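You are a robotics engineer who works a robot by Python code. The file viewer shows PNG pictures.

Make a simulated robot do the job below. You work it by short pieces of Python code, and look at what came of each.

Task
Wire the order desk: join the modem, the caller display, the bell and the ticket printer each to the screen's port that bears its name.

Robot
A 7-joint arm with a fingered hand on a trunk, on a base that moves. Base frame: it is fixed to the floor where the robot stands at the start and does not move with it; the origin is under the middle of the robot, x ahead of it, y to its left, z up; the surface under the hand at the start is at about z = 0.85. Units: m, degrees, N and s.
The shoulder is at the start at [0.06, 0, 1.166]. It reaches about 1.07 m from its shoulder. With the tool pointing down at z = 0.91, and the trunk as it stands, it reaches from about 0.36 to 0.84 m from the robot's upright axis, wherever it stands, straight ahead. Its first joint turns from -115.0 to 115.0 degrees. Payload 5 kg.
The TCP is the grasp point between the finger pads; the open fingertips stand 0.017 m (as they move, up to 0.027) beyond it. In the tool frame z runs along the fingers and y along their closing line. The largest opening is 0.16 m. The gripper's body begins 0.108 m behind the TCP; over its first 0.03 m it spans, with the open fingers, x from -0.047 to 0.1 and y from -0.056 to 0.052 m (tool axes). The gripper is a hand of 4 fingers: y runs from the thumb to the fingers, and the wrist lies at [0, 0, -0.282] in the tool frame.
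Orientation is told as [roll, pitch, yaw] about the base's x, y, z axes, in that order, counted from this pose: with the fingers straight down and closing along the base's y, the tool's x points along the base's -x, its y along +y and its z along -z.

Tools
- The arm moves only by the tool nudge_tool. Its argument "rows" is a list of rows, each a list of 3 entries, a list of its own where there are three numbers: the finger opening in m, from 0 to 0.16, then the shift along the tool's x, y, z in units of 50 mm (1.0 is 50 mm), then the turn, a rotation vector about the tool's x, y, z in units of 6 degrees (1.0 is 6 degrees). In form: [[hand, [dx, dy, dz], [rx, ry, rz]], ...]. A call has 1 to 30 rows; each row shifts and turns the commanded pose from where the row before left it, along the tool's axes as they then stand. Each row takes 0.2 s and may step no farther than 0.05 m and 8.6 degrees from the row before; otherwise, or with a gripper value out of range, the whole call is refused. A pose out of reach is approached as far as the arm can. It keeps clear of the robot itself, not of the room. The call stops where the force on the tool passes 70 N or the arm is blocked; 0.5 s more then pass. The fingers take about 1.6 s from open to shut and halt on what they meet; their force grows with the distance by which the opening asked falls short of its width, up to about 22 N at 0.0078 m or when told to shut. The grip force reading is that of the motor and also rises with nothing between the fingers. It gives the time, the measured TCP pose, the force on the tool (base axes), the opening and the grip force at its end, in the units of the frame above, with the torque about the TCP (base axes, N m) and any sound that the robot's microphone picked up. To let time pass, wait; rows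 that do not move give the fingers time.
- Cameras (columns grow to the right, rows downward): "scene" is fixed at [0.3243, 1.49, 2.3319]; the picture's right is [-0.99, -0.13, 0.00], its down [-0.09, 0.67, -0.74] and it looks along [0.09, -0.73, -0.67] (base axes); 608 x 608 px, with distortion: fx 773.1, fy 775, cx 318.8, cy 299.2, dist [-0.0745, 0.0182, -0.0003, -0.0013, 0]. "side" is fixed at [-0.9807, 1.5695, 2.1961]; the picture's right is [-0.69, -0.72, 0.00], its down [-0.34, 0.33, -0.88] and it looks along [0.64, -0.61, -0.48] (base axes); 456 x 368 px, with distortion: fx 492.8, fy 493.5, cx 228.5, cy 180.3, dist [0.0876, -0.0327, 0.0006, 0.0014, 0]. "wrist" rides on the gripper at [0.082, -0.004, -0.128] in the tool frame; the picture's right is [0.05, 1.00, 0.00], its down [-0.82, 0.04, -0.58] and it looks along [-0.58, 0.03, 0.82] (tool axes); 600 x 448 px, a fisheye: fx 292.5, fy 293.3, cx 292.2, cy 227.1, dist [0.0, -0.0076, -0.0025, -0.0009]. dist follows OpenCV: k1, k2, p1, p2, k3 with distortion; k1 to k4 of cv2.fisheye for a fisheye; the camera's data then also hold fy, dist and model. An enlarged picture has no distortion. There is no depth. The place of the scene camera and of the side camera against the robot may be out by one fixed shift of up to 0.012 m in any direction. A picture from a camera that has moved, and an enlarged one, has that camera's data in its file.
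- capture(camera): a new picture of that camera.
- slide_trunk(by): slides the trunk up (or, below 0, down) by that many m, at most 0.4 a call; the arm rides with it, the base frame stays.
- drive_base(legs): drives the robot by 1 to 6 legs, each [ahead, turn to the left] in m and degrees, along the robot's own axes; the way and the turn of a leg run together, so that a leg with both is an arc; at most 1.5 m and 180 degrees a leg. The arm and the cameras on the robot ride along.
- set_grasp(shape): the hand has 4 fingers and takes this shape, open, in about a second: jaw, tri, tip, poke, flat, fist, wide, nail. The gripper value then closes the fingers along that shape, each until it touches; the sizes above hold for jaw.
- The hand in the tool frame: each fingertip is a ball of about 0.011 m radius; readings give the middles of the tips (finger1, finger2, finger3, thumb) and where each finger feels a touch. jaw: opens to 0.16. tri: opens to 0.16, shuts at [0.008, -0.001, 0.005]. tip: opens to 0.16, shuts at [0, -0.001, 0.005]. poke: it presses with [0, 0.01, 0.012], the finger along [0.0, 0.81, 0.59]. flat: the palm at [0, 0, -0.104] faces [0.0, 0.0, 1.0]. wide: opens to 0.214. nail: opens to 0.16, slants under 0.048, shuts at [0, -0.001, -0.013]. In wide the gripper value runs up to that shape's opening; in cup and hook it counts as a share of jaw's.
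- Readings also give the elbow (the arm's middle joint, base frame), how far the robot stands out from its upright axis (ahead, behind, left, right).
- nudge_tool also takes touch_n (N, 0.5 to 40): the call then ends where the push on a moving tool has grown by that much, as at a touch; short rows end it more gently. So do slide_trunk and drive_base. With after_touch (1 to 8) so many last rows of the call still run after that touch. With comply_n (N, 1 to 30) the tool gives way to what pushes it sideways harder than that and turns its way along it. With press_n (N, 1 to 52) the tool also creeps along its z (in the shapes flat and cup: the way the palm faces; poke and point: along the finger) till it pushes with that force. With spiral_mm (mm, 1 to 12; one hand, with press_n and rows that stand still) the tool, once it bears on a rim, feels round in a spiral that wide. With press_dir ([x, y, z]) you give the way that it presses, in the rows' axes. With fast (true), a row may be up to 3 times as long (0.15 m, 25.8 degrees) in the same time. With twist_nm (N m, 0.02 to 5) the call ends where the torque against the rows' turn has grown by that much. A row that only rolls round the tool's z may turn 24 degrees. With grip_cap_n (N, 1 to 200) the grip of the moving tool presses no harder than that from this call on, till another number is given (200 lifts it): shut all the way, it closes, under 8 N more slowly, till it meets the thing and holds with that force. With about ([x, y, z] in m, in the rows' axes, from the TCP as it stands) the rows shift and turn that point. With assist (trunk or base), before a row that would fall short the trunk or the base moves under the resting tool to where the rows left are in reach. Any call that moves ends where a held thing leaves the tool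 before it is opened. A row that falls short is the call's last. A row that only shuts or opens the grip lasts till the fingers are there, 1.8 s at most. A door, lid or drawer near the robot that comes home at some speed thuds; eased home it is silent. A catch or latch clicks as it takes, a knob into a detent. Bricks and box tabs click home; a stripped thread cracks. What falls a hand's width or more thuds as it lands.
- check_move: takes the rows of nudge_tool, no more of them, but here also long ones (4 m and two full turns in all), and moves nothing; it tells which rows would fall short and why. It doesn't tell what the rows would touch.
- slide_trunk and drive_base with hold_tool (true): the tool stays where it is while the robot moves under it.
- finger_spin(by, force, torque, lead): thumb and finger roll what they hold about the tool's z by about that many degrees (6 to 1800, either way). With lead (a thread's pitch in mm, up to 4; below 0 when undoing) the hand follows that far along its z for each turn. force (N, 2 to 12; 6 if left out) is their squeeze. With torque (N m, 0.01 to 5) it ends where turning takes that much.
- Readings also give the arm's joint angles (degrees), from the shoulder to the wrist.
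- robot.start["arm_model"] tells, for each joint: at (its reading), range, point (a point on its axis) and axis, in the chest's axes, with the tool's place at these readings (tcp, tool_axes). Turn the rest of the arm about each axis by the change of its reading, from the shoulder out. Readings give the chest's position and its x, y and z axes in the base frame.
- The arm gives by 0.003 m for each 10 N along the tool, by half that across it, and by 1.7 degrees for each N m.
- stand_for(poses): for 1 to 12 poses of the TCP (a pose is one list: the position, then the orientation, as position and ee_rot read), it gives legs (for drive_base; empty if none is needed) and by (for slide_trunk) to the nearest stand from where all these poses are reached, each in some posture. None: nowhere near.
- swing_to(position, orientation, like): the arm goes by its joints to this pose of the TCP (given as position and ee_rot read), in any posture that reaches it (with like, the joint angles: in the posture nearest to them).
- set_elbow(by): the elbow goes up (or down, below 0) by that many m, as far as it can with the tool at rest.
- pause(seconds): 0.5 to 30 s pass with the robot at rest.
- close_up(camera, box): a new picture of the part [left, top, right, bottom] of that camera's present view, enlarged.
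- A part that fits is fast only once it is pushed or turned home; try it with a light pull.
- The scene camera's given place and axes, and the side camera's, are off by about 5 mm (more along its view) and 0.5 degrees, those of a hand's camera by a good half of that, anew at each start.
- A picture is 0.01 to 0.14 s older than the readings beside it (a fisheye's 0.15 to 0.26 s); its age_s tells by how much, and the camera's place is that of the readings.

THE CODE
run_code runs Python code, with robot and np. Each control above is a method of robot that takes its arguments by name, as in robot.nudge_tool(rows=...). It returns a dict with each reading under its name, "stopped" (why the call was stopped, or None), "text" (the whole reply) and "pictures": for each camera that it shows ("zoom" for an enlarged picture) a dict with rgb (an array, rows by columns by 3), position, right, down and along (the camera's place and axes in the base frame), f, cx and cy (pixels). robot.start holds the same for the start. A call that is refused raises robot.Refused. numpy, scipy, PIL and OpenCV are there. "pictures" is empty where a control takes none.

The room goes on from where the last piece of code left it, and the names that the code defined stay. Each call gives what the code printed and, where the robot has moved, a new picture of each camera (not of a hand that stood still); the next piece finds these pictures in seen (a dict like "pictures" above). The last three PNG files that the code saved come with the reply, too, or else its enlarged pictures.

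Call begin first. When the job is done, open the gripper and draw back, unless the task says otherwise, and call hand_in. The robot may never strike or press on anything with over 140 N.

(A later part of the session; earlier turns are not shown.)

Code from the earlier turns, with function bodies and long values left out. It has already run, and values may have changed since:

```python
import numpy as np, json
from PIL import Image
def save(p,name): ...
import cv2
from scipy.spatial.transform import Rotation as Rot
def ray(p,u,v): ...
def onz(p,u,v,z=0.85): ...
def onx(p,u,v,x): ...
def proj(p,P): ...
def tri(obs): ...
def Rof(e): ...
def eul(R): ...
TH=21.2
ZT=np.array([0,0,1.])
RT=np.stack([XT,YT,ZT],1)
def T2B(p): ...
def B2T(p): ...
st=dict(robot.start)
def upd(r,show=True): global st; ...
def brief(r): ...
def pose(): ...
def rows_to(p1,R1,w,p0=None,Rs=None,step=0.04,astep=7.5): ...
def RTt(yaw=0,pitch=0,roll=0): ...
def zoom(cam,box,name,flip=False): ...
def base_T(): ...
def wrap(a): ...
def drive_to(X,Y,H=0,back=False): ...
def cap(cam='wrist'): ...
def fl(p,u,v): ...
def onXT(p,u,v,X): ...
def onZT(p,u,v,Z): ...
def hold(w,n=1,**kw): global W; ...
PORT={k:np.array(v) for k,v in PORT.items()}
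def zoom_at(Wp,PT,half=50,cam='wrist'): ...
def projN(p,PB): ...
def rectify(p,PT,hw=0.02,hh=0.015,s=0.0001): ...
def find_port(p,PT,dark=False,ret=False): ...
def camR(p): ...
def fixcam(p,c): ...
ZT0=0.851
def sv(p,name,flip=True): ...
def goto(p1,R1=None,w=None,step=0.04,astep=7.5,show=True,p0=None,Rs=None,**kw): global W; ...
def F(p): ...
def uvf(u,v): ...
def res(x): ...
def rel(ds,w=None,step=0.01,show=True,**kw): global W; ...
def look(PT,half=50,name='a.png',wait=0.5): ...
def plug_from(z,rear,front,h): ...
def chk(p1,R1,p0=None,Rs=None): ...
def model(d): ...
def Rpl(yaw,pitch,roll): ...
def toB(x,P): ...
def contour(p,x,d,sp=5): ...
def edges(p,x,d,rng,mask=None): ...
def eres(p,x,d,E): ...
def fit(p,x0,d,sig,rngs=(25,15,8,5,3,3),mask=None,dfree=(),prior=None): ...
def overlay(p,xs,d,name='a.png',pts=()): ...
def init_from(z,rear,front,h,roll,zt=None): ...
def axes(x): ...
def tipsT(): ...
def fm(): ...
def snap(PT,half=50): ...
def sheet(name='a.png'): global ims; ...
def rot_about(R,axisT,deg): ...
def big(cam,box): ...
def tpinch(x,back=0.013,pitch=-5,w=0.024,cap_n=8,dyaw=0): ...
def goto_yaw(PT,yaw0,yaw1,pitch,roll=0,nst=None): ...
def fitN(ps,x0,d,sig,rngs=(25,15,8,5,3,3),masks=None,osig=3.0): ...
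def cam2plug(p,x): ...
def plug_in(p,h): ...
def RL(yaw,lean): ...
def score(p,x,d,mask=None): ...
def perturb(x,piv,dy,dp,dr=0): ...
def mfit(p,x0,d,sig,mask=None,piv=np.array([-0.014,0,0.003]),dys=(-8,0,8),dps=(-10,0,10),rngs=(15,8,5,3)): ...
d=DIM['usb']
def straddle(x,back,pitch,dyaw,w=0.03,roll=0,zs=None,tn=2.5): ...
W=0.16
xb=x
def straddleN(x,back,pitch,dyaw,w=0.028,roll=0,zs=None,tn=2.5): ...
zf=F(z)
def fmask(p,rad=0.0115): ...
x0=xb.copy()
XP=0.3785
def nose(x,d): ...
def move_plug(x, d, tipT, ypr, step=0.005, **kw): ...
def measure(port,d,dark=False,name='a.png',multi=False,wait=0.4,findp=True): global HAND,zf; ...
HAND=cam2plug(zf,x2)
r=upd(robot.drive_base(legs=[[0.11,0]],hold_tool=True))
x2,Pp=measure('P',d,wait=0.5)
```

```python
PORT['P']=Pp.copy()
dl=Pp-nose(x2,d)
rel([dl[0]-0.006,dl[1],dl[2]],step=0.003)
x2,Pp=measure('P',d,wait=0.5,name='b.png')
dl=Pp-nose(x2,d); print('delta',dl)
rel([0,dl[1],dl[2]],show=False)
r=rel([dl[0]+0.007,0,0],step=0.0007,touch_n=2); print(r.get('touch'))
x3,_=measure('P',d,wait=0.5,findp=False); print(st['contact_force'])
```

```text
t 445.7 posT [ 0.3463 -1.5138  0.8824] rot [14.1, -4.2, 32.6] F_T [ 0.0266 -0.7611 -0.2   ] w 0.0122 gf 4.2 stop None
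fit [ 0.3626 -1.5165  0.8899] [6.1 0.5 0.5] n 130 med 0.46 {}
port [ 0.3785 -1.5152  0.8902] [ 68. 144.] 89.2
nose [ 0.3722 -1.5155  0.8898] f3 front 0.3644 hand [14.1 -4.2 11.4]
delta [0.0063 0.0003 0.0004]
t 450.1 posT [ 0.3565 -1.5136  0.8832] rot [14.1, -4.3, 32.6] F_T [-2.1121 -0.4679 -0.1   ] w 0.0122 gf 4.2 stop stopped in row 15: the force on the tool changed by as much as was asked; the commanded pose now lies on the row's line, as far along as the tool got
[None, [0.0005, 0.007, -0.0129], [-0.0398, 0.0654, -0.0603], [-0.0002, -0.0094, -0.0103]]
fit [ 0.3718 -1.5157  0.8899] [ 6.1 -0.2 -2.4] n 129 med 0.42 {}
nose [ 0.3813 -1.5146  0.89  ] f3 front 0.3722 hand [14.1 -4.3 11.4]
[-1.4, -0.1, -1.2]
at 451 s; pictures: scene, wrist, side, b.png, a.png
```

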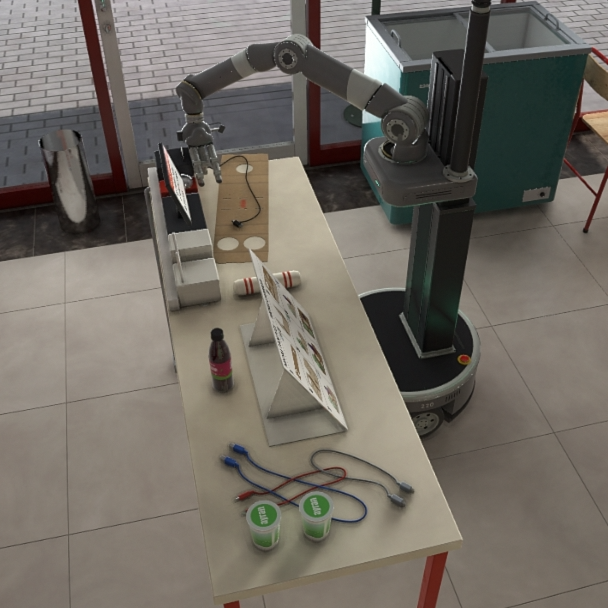

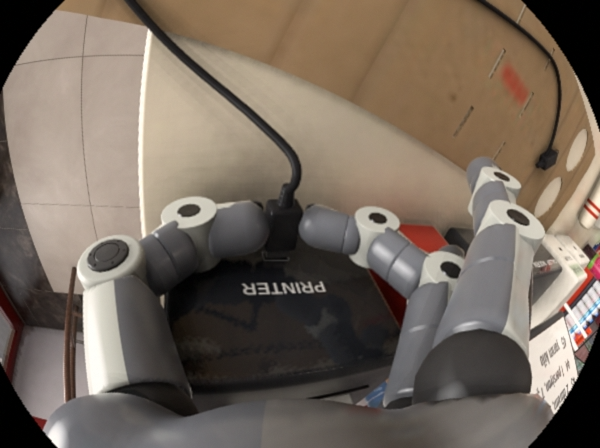

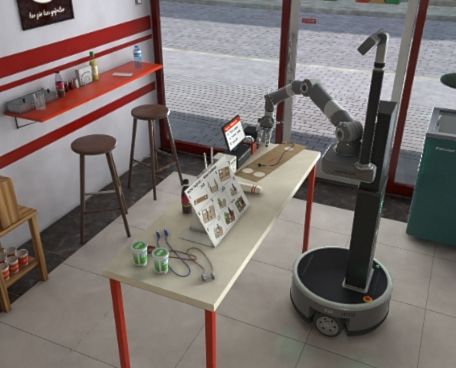

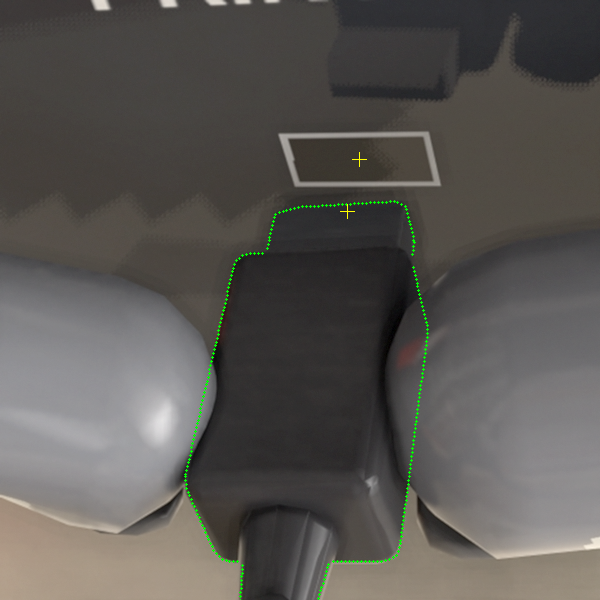

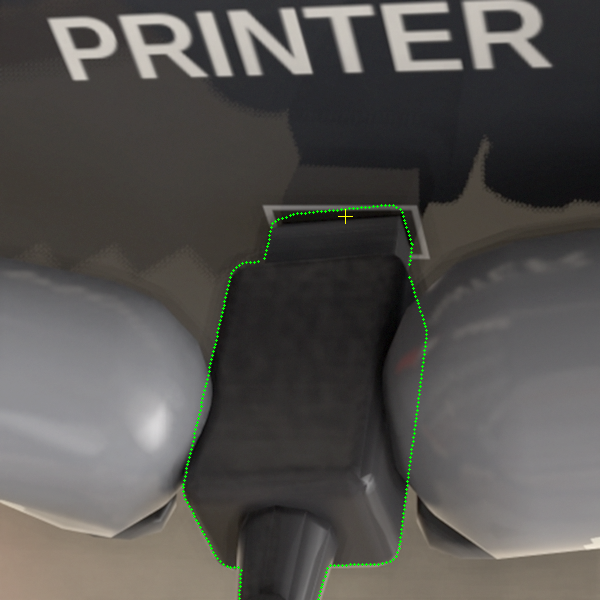

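```python
def turn_about(PT,yaw=0,pitch=0,roll=0,shift=(0,0,0),n=4,**kw):
    # turn (T axes) about the point PT, rows relative to the commanded pose
    dR=RT@Rpl(yaw,pitch,roll)@RT.T; P,R=pose()
    p1=T2B(PT)+dR@(P-T2B(PT))+RT@np.array(shift,float)
    ang=max(1e-3,np.degrees(Rot.from_matrix(dR).magnitude()))
    rows=rows_to(p1,dR@R,W,step=max(1e-5,np.linalg.norm(p1-P)/n*1.001),astep=ang/n*1.001)
    return upd(robot.nudge_tool(rows=rows,**kw))
r=turn_about(nose(x3,d)-[0.002,0,0],yaw=1,pitch=-3.5); print(r.get('touch'))
r=rel([0.005,0,0],step=0.0006,touch_n=3); print(r.get('touch'))
x3,_=measure('P',d,wait=0.6,findp=False); print(RT.T@st['contact_force'],st.get('touch'))
```

```text
t 451.9 posT [ 0.3559 -1.5151  0.881 ] rot [13.5, -7.0, 33.9] F_T [-1.5736 -0.4622 -1.4   ] w 0.0118 gf 4.4 stop None
[None, [0.0012, 0.0079, -0.0132], None, [-0.0004, -0.0098, -0.0111]]
t 453.6 posT [ 0.3565 -1.515   0.8819] rot [13.4, -7.2, 33.6] F_T [-2.1958  0.4226 -0.9   ] w 0.0119 gf 3.9 stop stopped in row 6: the force on the tool changed by as much as was asked; the commanded pose now lies on the row's line, as far along as the tool got
[None, [0.0017, 0.0073, -0.0134], None, [-0.0015, -0.0095, -0.011]]
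fit [ 0.373  -1.5167  0.8902] [ 7.4 -1.7 -2.4] n 134 med 0.47 {}
nose [ 0.3826 -1.5155  0.8905] f3 front 0.37 hand [13.4 -7.2 12.4]
[-2.1426 -1.0996  0.1   ] [None, [0.0013, 0.0065, -0.0128], None, [-0.0005, -0.0104, -0.0108]]
at 454 s; pictures: scene, wrist, side, a.png
```

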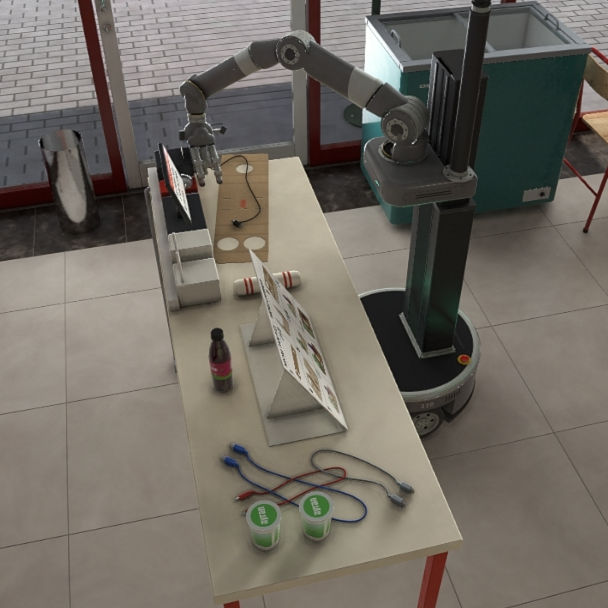

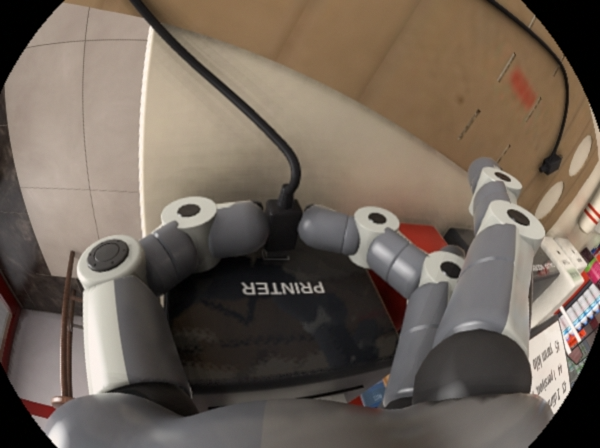

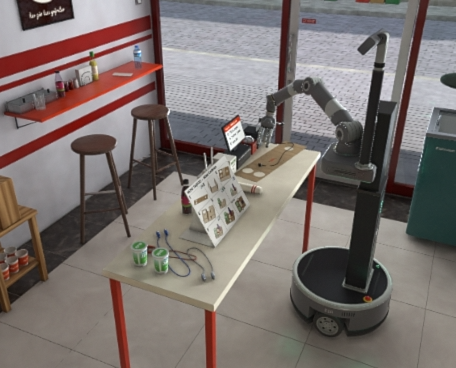

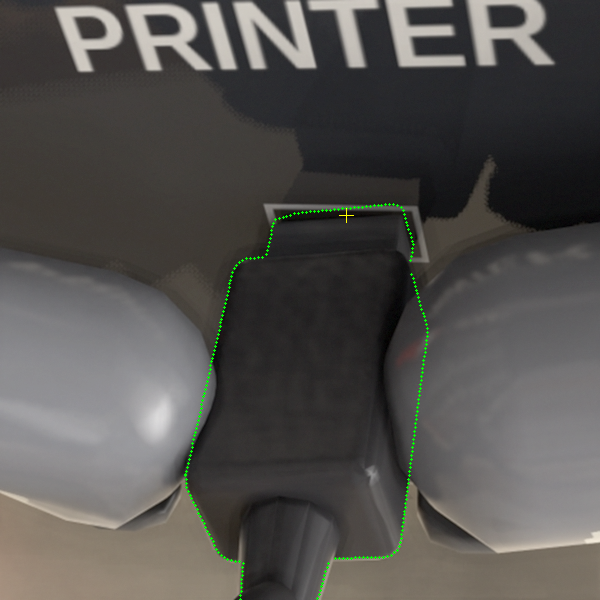

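```python
hold(0.0,2,grip_cap_n=7)
rel([0,-0.0007,0.0]); fm()
for i in range(4):
    rel([0.001,0,0],step=0.0005,show=False); f=fm(); print('    ',B2T(st['position']))
    if f[0]<-6: break
x3,_=measure('P',d,wait=0,findp=False)
```

```text
t 455.5 posT [ 0.3562 -1.5147  0.8819] rot [13.4, -7.2, 33.6] F_T [-2.0285 -1.3584 -0.1   ] w 0.0107 gf 6.9 stop None
   F [-1.3 -1.   0.5] touch [None, [0.0011, 0.0062, -0.0127], None, [-0.0018, -0.0104, -0.0108]] w 0.0107 f2 [ 0.3518 -1.5038  0.8974]
   F [-2.1  0.5  1. ] touch [None, [0.0009, 0.0076, -0.0128], None, [-0.0007, -0.0099, -0.0112]] w 0.0106 f2 [ 0.3521 -1.5041  0.8974]
     [ 0.3565 -1.5152  0.8818]
   F [-5.7 -0.8  0.4] touch [None, [0.0012, 0.007, -0.0128], None, [-0.0014, -0.0103, -0.0119]] w 0.0106 f2 [ 0.3525 -1.5041  0.8973]
     [ 0.3569 -1.5152  0.8817]
   F [-5.8 -1.4 -1. ] touch [None, [0.0013, 0.007, -0.0129], None, [-0.0008, -0.0104, -0.0124]] w 0.0106 f2 [ 0.353  -1.5019  0.8968]
     [ 0.3573 -1.513   0.8811]
   F [-7.6  1.1 -0.2] touch [None, [0.0001, 0.0073, -0.0132], None, [-0.001, -0.01, -0.0122]] w 0.0105 f2 [ 0.3534 -1.5022  0.8965]
     [ 0.3578 -1.5133  0.8809]
fit [ 0.3744 -1.5157  0.8905] [ 9.3 -0.1  0.4] n 119 med 0.48 {}
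nose [ 0.3839 -1.5142  0.8905] f3 front 0.3757 hand [13.4 -7.2 11.9]
at 462 s; pictures: scene, wrist, side, a.png
```

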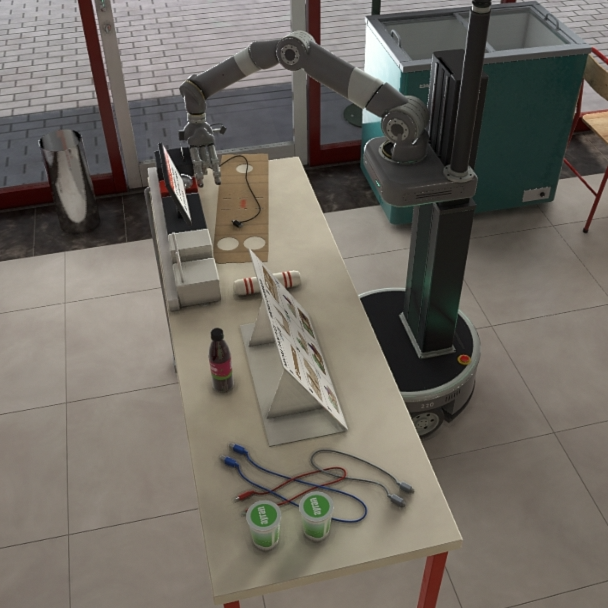

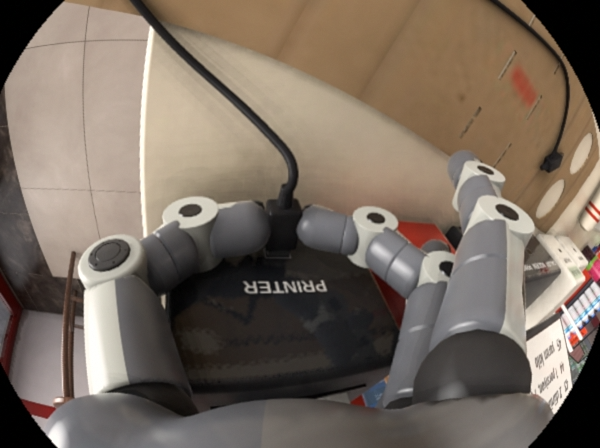

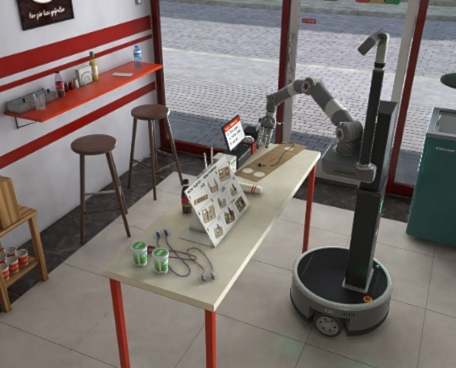

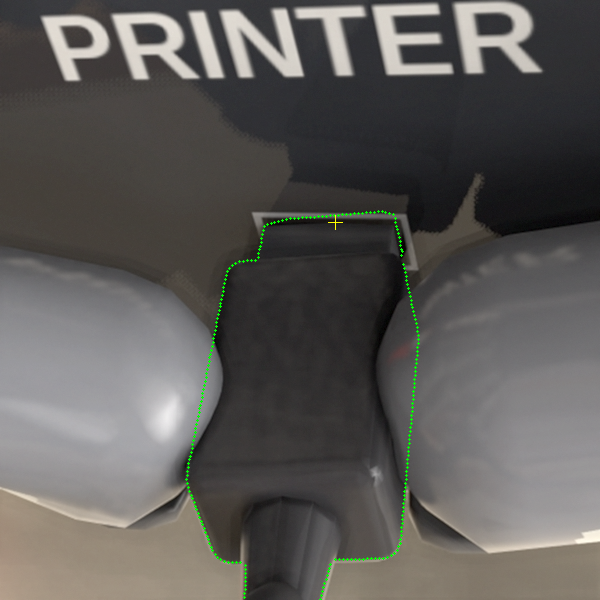

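```python
rel([-0.02,0,0],step=0.002)
hold(0.0,2,grip_cap_n=4)
x3,_=measure('P',d,wait=0.5,findp=False,multi=True,name='b.png')
move_plug(x3,d,[0.335,-1.545,0.872],(0,0,0))
x3,_=measure('P',d,wait=0.5,findp=False,name='b.png')
Wb=cap(); ze=F(zoom_at(Wb,[0.30,-1.565,0.851],110)); sv(ze,'a.png')
```

```text
t 463.8 posT [ 0.3423 -1.5132  0.8805] rot [13.4, -7.3, 33.8] F_T [0.  0.  1.1] w 0.0105 gf 7.0 stop None
  score 89.2 [ 0.3585 -1.5161  0.8888] [ 8.9 -0.5  0.4]
  score 89.1 [ 0.3585 -1.516   0.8888] [ 8.9 -0.6  0.5]
  score 88.9 [ 0.3585 -1.5161  0.8888] [ 8.9 -0.5  0.4]
nose [ 0.368  -1.5146  0.8889] f3 front 0.3559 hand [13.4 -7.3 12.6]
t 467.4 posT [ 0.3098 -1.5406  0.8652] rot [13.3, -6.9, 24.9] F_T [ 1.016  -1.2521  0.2   ] w 0.0107 gf 4.1 stop None
fit [ 0.3263 -1.5448  0.8741] [0.4 0.4 0.4] n 124 med 0.4 {}
nose [ 0.3359 -1.5447  0.874 ] f3 front 0.3402 hand [13.2 -6.8  3.8]
at 468 s; pictures: scene, wrist, side, b.png, a.png
```

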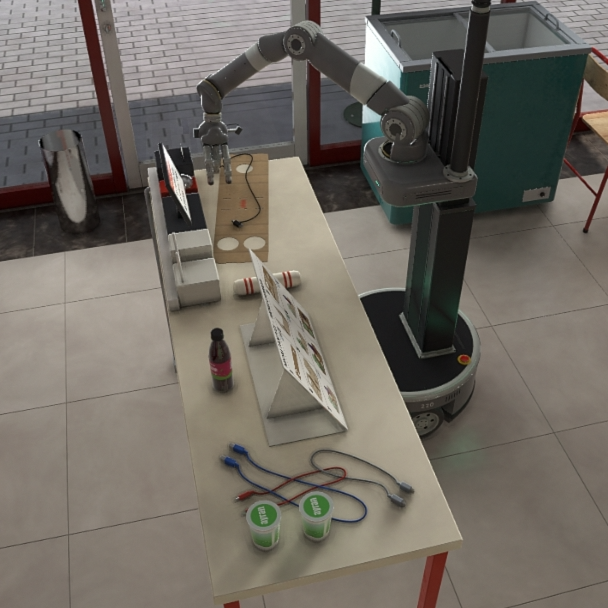

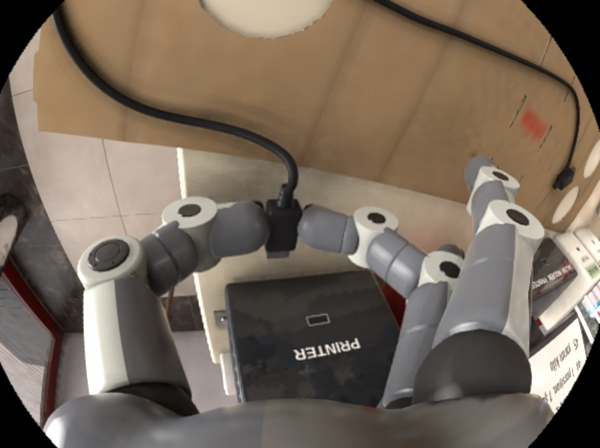

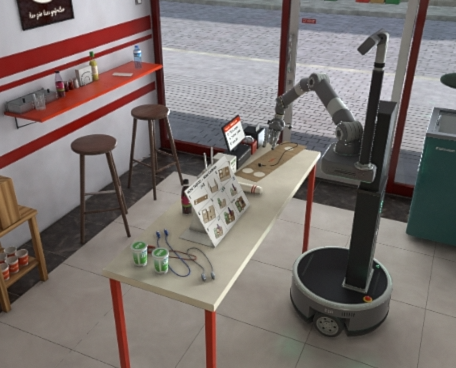

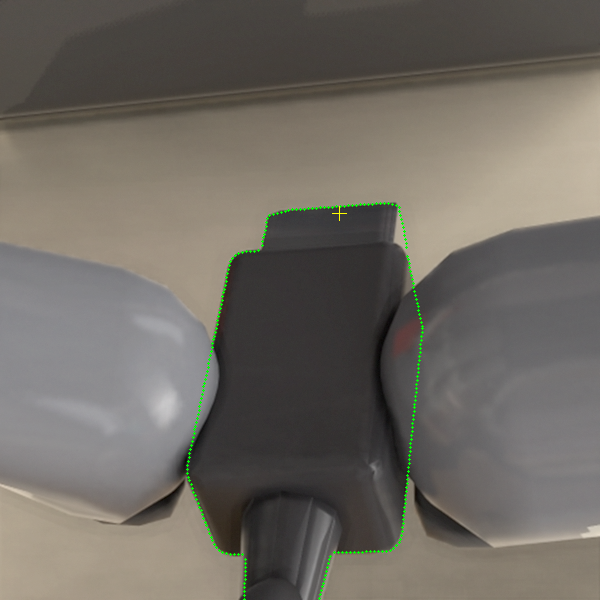

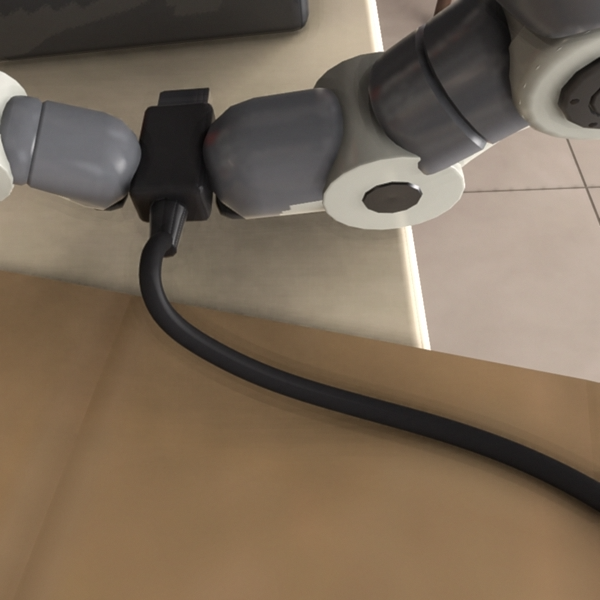

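```python
print(onZT(ze,*uvf(428,348),ZT0),onZT(ze,*uvf(376,10),ZT0))
hold(0.0,2,grip_cap_n=2)
P,R=pose()
r=goto(T2B([0.318,-1.522,0.862]),RTt(3,-3,5),step=0.004,astep=3)
r=rel([0,0,-0.016],step=0.0008,touch_n=2); print(r.get('touch'))
hold(0.018,1); hold(0.028,2); rel([-0.006,0,0.016])
z=look([0.32,-1.522,0.857],50); zf=F(z)
x=mfit(zf,[0.334,-1.524,0.857,0,0,-12],d,[.01,.01,.001,20,5,8],dys=(-15,0,15),dps=(0,),rngs=(30,15,8,5,3)); overlay(zf,[x],d,'a.png',pts=tipsT()); xb=x
```

```text
[ 0.283  -1.5937  0.851 ] [ 0.3918 -1.5925  0.851 ]
t 470.5 posT [ 0.3171 -1.5219  0.8623] rot [4.9, -3.2, 24.2] F_T [-0.3938  0.3673  0.4   ] w 0.0111 gf 2.0 stop None
t 474.4 posT [ 0.3175 -1.5226  0.85  ] rot [4.9, -3.2, 24.2] F_T [ 0.3368 -0.2379  1.7   ] w 0.0116 gf 1.7 stop stopped in row 17: the force on the tool changed by as much as was asked; the commanded pose now lies on the row's line, as far along as the tool got
[None, [0.0005, 0.0072, -0.0134], None, [0.0, -0.0129, -0.0087]]
t 477.6 posT [ 0.311  -1.5226  0.8668] rot [4.9, -3.2, 24.2] F_T [ 0.0418 -0.4453  0.2   ] w 0.029 gf 0.1 stop None
  score 178.3 [ 0.3332 -1.5248  0.8572] [ -2.4   0.8 -17.4]
  score 178.1 [ 0.3333 -1.5248  0.8571] [ -2.4   0.8 -17.5]
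  score 54.4 [ 0.3326 -1.5225  0.8567] [  6.4   1.9 -17.6]
at 478 s; pictures: scene, wrist, side, a.png
```

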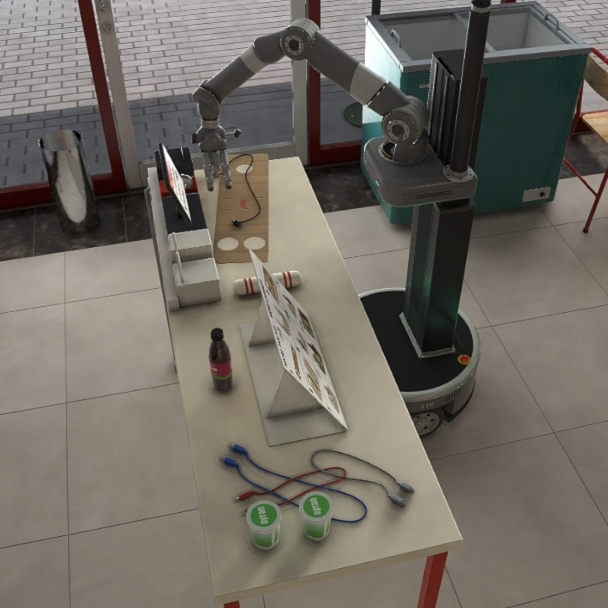

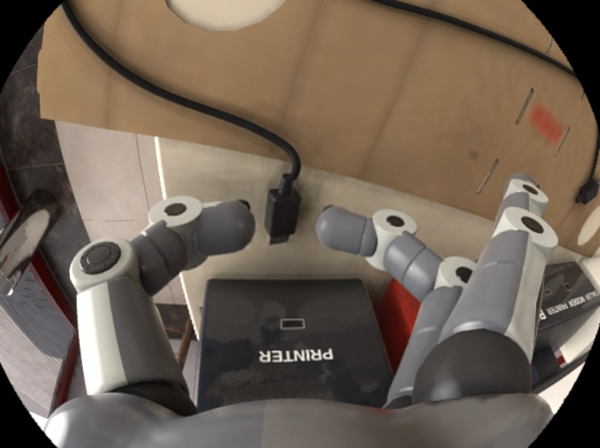

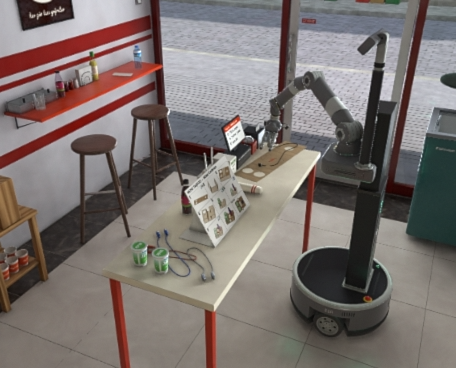

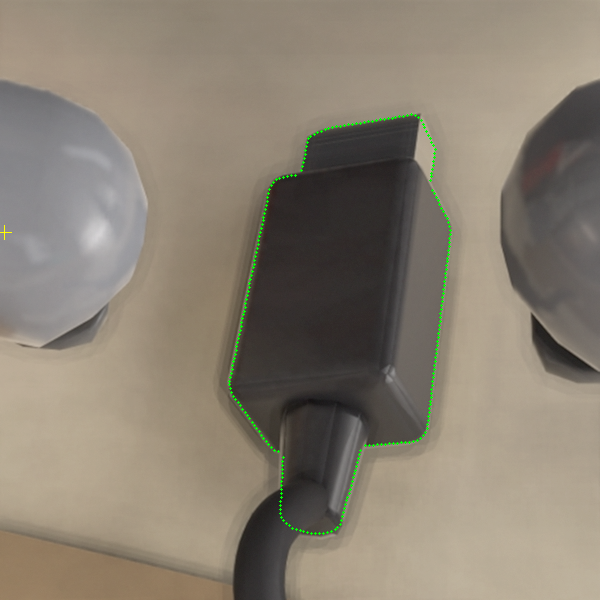

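```python
pc=straddleN(xb,0.021,-6,10,roll=2.5,tn=2)
def check_straddle(x,d,zc,name='a.png'):
    global zf
    z=look(x[:3]-Rpl(*x[3:])[:,0]*0.012,50,name=name); zf=F(z)
    x0=x.copy(); x0[2]=zc
    x,_=fit(zf,x0,d,[.01,.01,.0005,10,3,5],rngs=(25,12,8,5,3),mask=fmask(zf)); overlay(zf,[x],d,name,pts=tipsT())
    t=(tipsT()-x[:3])@Rpl(x[3],0,0); print('tips in plug yaw frame',t[1],t[3],'mid',(t[1]+t[3])/2); return x,t
xb,t=check_straddle(xb,d,0.858)
```

```text
t 483.3 posT [ 0.3124 -1.5223  0.8503] rot [2.5, -5.9, 28.9] F_T [-0.2644  0.4243  0.2   ] w 0.0287 gf 0.1 stop stopped in row 13: the force on the tool changed by as much as was asked; the commanded pose now lies on the row's line, as far along as the tool got
[None, None, None, [0.0024, -0.0264, -0.0015]]
fit [ 0.3321 -1.5245  0.8582] [ -2.4   1.  -18. ] n 211 med 0.54 {}
tips in plug yaw frame [-0.025   0.0248  0.0053] [-0.0164 -0.0264  0.0053] mid [-0.0207 -0.0008  0.0053]
at 484 s; pictures: scene, wrist, side, a.png
```

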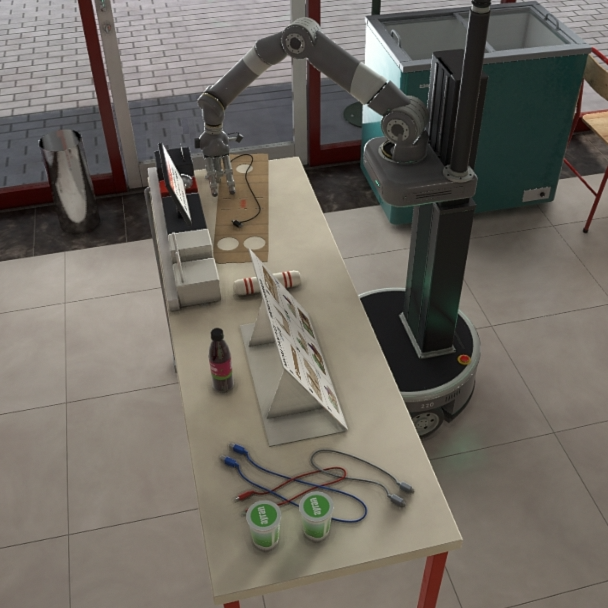

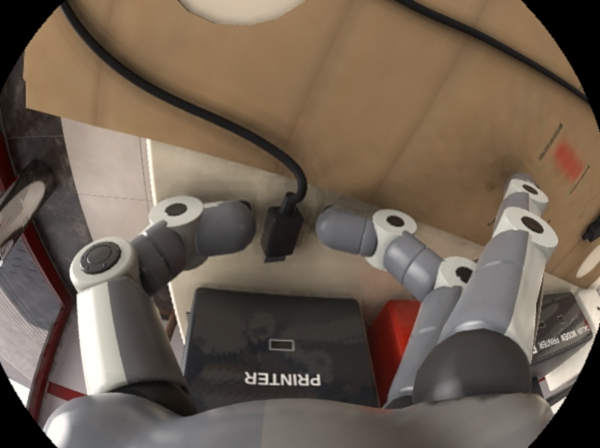

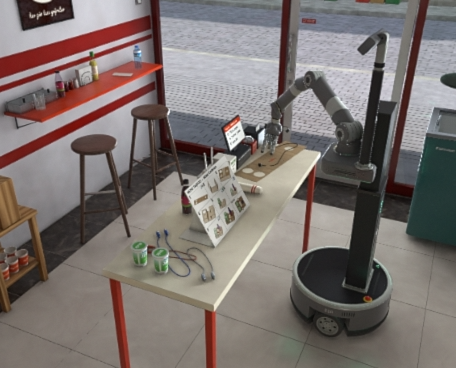

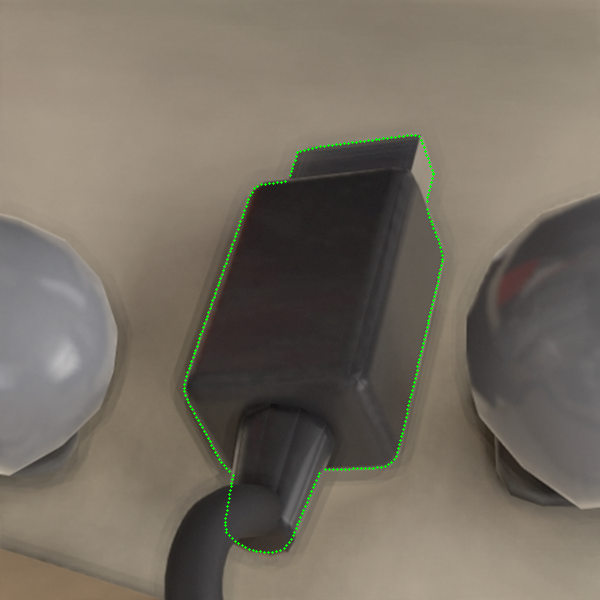

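```python
rel([0.001,0.0005,-0.001]); fm()
r=hold(0.0,3,grip_cap_n=2.5); brief(r); print(r.get('touch'),r['fingertips']); snap(pc)
rel([0,0,0.012],step=0.006); hold(0.0,2,grip_cap_n=4); print(st.get('touch'),st['fingertips'],st['width'])
z=look(pc+ZT*0.012+[0.01,0,0],50); zf=F(z); snap(pc+ZT*0.012); sheet('b.png')
x0=xb.copy(); x0[2]+=0.012; x0[5]=-12; x0[3]+=2
x2=mfit(zf,x0,d,[.003,.003,.003,8,8,8],mask=fmask(zf),dys=(-4,3),dps=(-8,0,8),rngs=(25,15,8,5,3),piv=np.array([-.02,0,.003]))
overlay(zf,[x2],d,'a.png',pts=tipsT()); print((tipsT()-x2[:3])@Rpl(*x2[3:]), st['ee_rot']); HAND=cam2plug(zf,x2)
```

```text
t 484.1 posT [ 0.3127 -1.5222  0.8502] rot [2.3, -6.1, 28.9] F_T [-0.5899 -0.4147  2.5   ] w 0.0288 gf 0.0 stop None
   F [ 0.8 -1.   3. ] touch [None, None, None, [0.004, -0.024, -0.0016]] w 0.0288 f2 [ 0.309  -1.4981  0.8626]
t 486.4 posT [ 0.3133 -1.5216  0.8501] rot [2.7, -5.9, 28.9] F_T [0.6357 1.3623 2.2   ] w 0.0139 gf 2.8 stop None
[[0.0308, 0.1185, -0.0005], [0.001, 0.0056, -0.0113], None, [-0.0003, -0.0125, -0.0091]] [[0.0302, 0.1179, -0.0083], [-0.0003, 0.0143, -0.0126], [-0.03, 0.1144, -0.007], [-0.001, -0.0226, -0.0139]]
t 487.6 posT [ 0.3146 -1.5215  0.8614] rot [2.6, -6.0, 28.9] F_T [ 0.7402  0.2492 -0.1   ] w 0.0132 gf 2.2 stop None
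[None, [0.0011, 0.0065, -0.0124], None, [-0.0004, -0.0116, -0.0108]] [[0.0297, 0.1071, -0.0025], [-0.0003, 0.0149, -0.0117], [-0.0302, 0.1064, -0.0011], [0.0, -0.0209, -0.0148]] 0.0117
  score 125.8 [ 0.3336 -1.5258  0.8686] [  0.3   1.8 -13. ]
  score 125.6 [ 0.3336 -1.5258  0.8686] [  0.3   1.8 -12.9]
  score 125.1 [ 0.3336 -1.5258  0.8686] [  0.4   1.8 -12.9]
[[-0.0623  0.1042  0.0182]
 [-0.0221  0.0178  0.0087]
 [-0.0026  0.1096  0.0272]
 [-0.0175 -0.0182  0.0024]] [2.6, -6.0, 28.9]
at 489 s; pictures: scene, wrist, side, b.png, a.png
```

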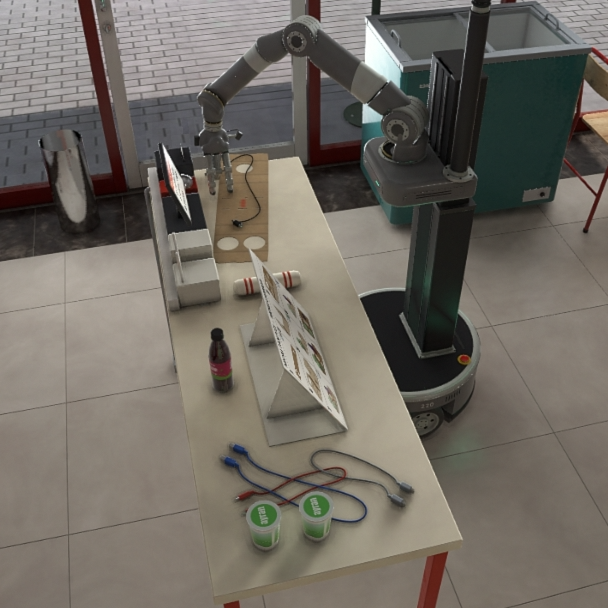

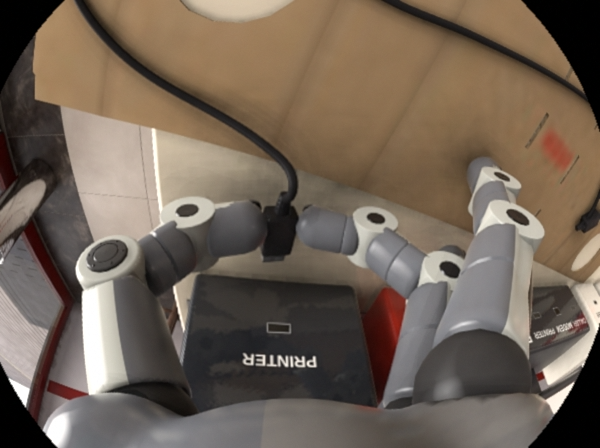

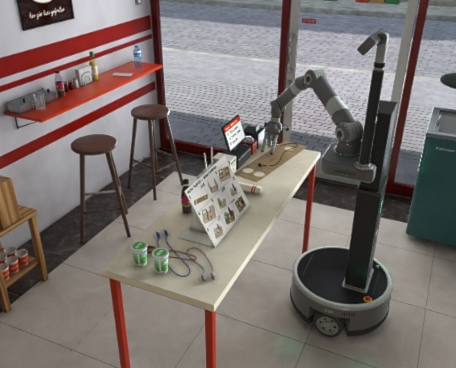

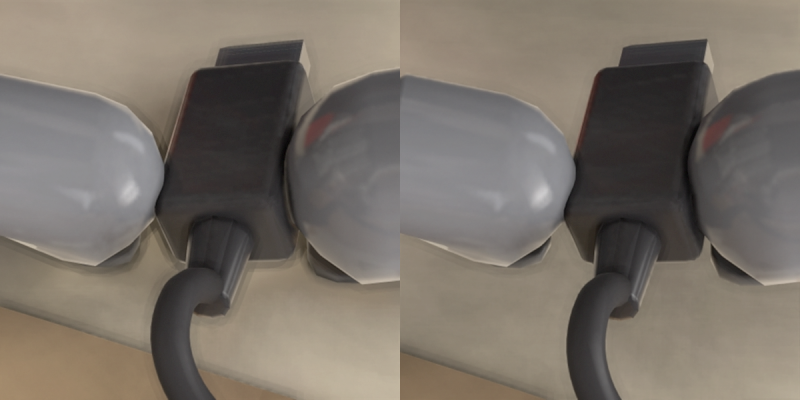

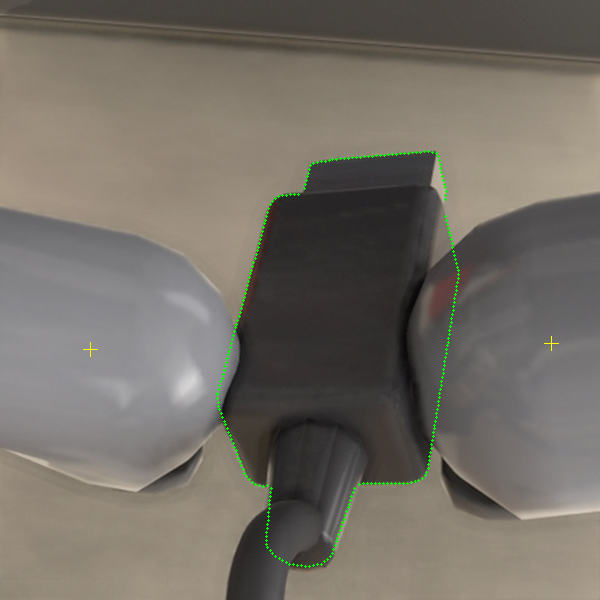

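```python
PORT['P']=np.array([XP,-1.5152,0.8905])
move_plug(x2,d,PORT['P']+[-0.008,0,0],(2.5,-1,0),step=0.008)
x2,Pp=measure('P',d,wait=0.5,name='b.png')
dl=Pp-nose(x2,d); print('delta',dl)
if np.abs(dl[1:]).max()<0.004 and abs(x2[5])<4 and abs(x2[4])<5:
    rel([dl[0]-0.003,dl[1],dl[2]+0.0003],show=False)
    r=rel([0.011,0,0],step=0.0007,touch_n=2.5); print(r.get('touch'))
    x3,_=measure('P',d,wait=0.5,findp=False); print(RT.T@st['contact_force'])
```

```text
t 490.4 posT [ 0.3408 -1.5114  0.8826] rot [15.3, -10.2, 28.8] F_T [-0.352 -0.078 -0.6  ] w 0.0118 gf 4.5 stop None
fit [ 0.3597 -1.516   0.8902] [ 2.2 -1.4 -0.3] n 109 med 0.25 {}
port [ 0.3785 -1.5162  0.8903] [ 69. 145.] 89.2
nose [ 0.3693 -1.5156  0.8904] f3 front 0.3613 hand [ 15.3 -10.2   7.6]
delta [ 0.0092 -0.0006 -0.0002]
t 494.5 posT [ 0.3533 -1.5102  0.8827] rot [15.4, -10.2, 28.7] F_T [-1.998  -0.7267 -0.5   ] w 0.0118 gf 4.0 stop stopped in row 13: the force on the tool changed by as much as was asked; the commanded pose now lies on the row's line, as far along as the tool got
[None, [0.0013, 0.0055, -0.0113], None, [-0.0013, -0.0113, -0.0115]]
fit [ 0.3741 -1.5157  0.8892] [ 1.  -2.5 -0.6] n 138 med 0.42 {}
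nose [ 0.3837 -1.5156  0.8896] f3 front 0.3743 hand [ 15.4 -10.2   7.5]
[-0.8696 -0.3063  0.3   ]
at 495 s; pictures: scene, wrist, side, b.png, a.png
```

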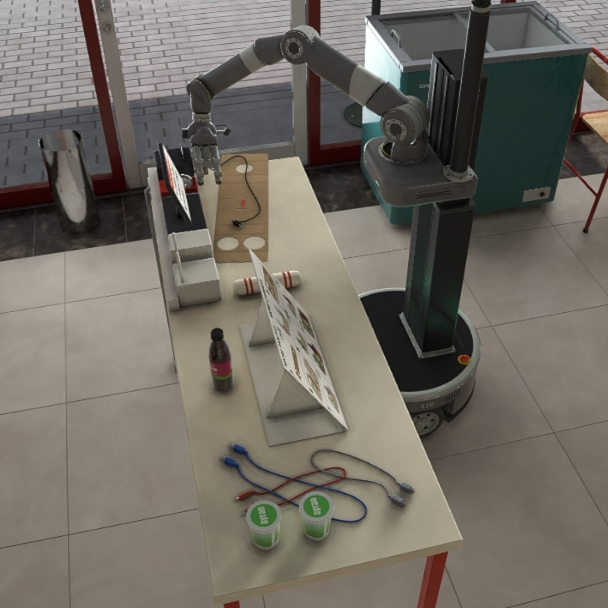

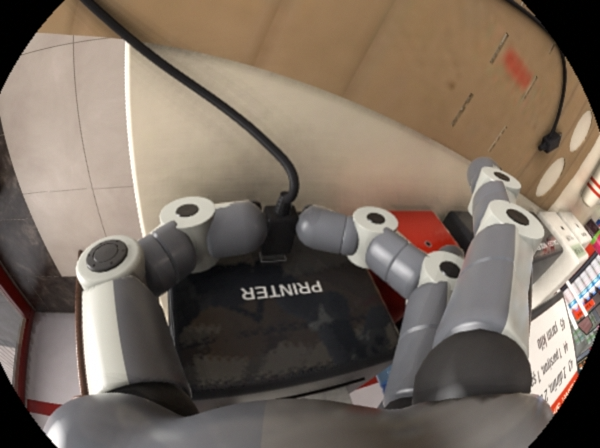

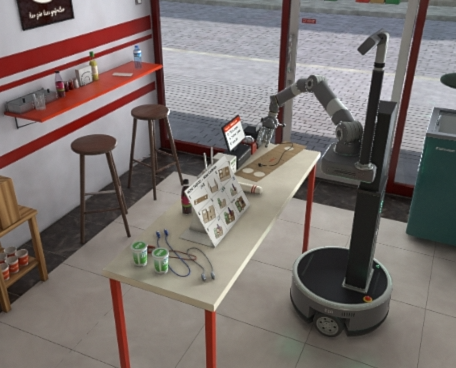

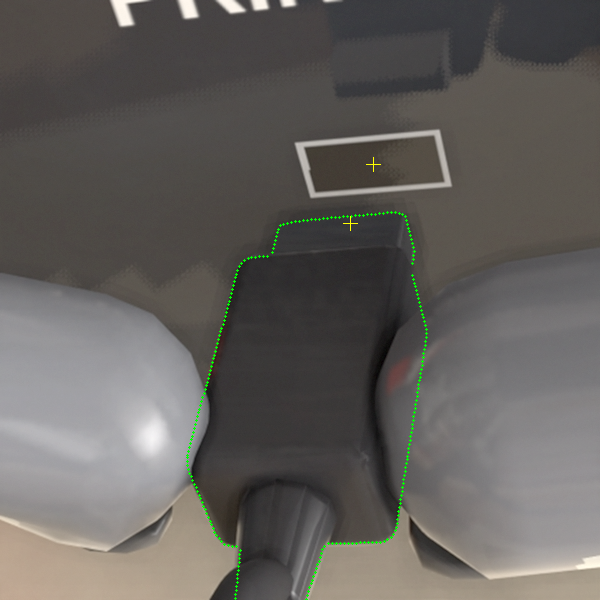

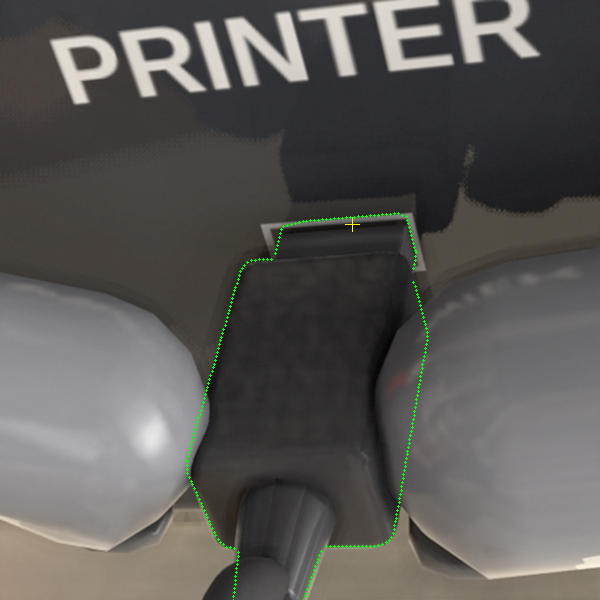

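```python
def enh(p,box,name,g=0.6,sc=4):
    im=np.asarray(p['rgb']).astype(float)[::-1,::-1][box[1]:box[3],box[0]:box[2]]
    im=(im-im.min())/(np.percentile(im,99.5)-im.min()); im=(255*np.clip(im,0,1)**g).astype(np.uint8)
    Image.fromarray(cv2.resize(im,None,fx=sc,fy=sc,interpolation=cv2.INTER_CUBIC)).save(name)
enh(zf,(240,180,450,300),'a.png')
uv=proj(seen['side'],T2B(PORT['P'])); zoom('side',[uv[0]-20,uv[1]-20,uv[0]+20,uv[1]+20],'b.png')
uv=proj(seen['scene'],T2B(PORT['P'])); zoom('scene',[uv[0]-30,uv[1]-30,uv[0]+30,uv[1]+30],'c.png')
```

```text
at 495 s; pictures: a.png, b.png, c.png
```

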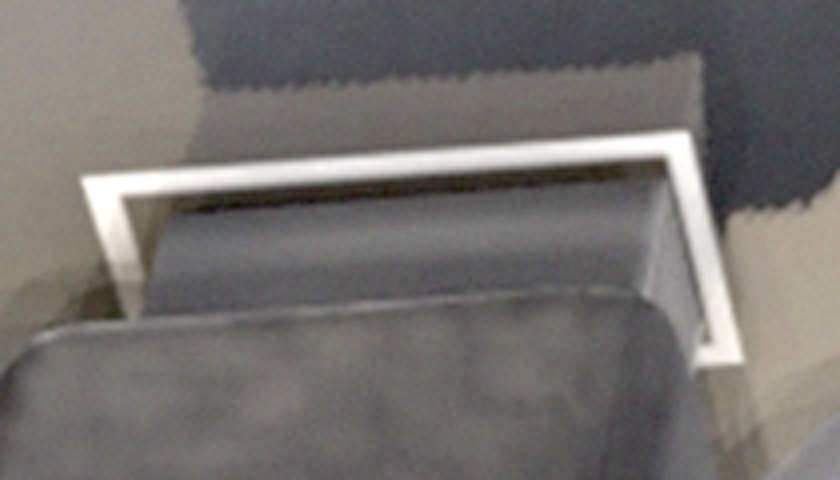

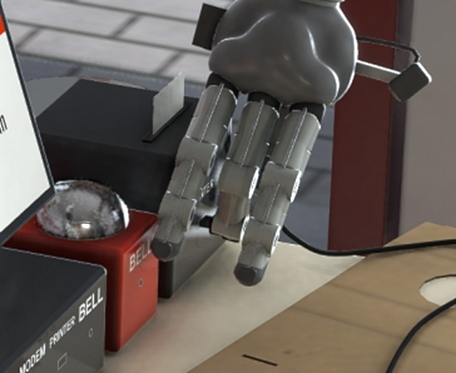

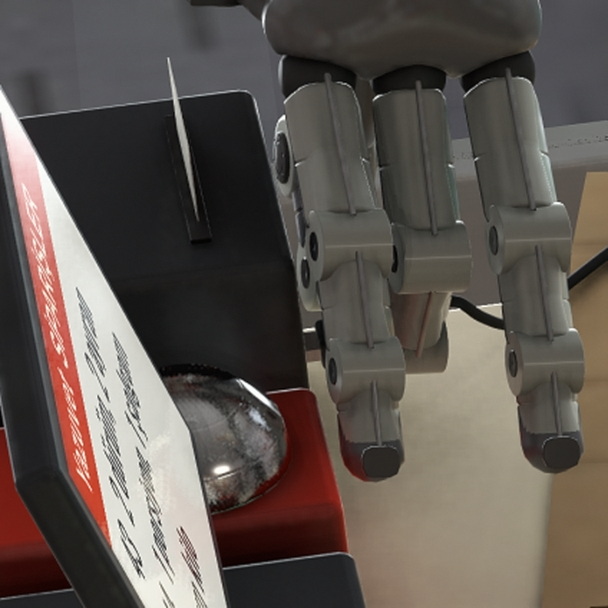

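```python
turn_about(nose(x3,d)-[0.002,0,0],yaw=1.5,n=2)
hold(0.0,2,grip_cap_n=10); print(st['width'],st.get('touch'))
for i in range(7):
    r=rel([0.001,0,0],step=0.001,show=False); t1=r['text']; f=fm(); print('    ',B2T(st['position']),[l for l in (t1+st['text']).split('\n') if 'sound' in l or 'click' in l])
    if f[0]<-13 or (st.get('touch') or [0,0,0])[2]: break
x3,_=measure('P',d,wait=0,findp=False); enh(zf,(240,180,450,300),'b.png')
```

```text
t 495.8 posT [ 0.3542 -1.512   0.8817] rot [15.0, -10.2, 30.6] F_T [-3.8474  0.3125 -0.5   ] w 0.0118 gf 4.3 stop None
0.0114 [None, [0.001, 0.0068, -0.0133], None, [-0.0009, -0.0111, -0.0118]]
   F [-2.2 -0.5  0.2] touch [None, [0.0011, 0.0073, -0.0126], None, [-0.0009, -0.0102, -0.0127]] w 0.0114 f2 [ 0.3491 -1.5024  0.8975]
     [ 0.3538 -1.5141  0.8826] []
   F [-4.   0.3 -0.4] touch [None, [0.0007, 0.0066, -0.0134], None, [-0.001, -0.0105, -0.0114]] w 0.0114 f2 [ 0.3506 -1.5013  0.8985]
     [ 0.3552 -1.5129  0.8836] []
   F [-5.9  0.3  0. ] touch [None, [0.0012, 0.0069, -0.0131], None, [-0.0015, -0.0098, -0.0118]] w 0.0114 f2 [ 0.351  -1.5013  0.8982]
     [ 0.3556 -1.513   0.8833] []
   F [-5.9 -0.4  1.1] touch [None, [0.0015, 0.0067, -0.0128], None, [-0.0013, -0.0091, -0.0112]] w 0.0114 f2 [ 0.3517 -1.5003  0.8984]
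     [ 0.3563 -1.512   0.8835] []
   F [-7.  0.  0.] touch [None, [0.0016, 0.0076, -0.0132], None, [-0.0018, -0.0098, -0.012]] w 0.0114 f2 [ 0.3515 -1.5011  0.8974]
     [ 0.3561 -1.5128  0.8825] []
   F [-6.  -0.7  0. ] touch [None, [0.0003, 0.0072, -0.0126], None, [-0.0008, -0.0097, -0.0119]] w 0.0108 f2 [ 0.3534 -1.5013  0.8986]
     [ 0.358  -1.513   0.8837] []
   F [-8.4 -1.6  1. ] touch [None, [0.0013, 0.0076, -0.0125], None, [-0.0019, -0.0101, -0.0125]] w 0.0109 f2 [ 0.3537 -1.5014  0.8985]
     [ 0.3584 -1.5131  0.8836] []
fit [ 0.377 -1.517  0.89 ] [ 4.5 -1.  -0.8] n 109 med 0.48 {}
nose [ 0.3866 -1.5162  0.8902] f3 front 0.3788 hand [ 15.2 -10.1   9. ]
at 505 s; pictures: scene, wrist, side, a.png, b.png
```

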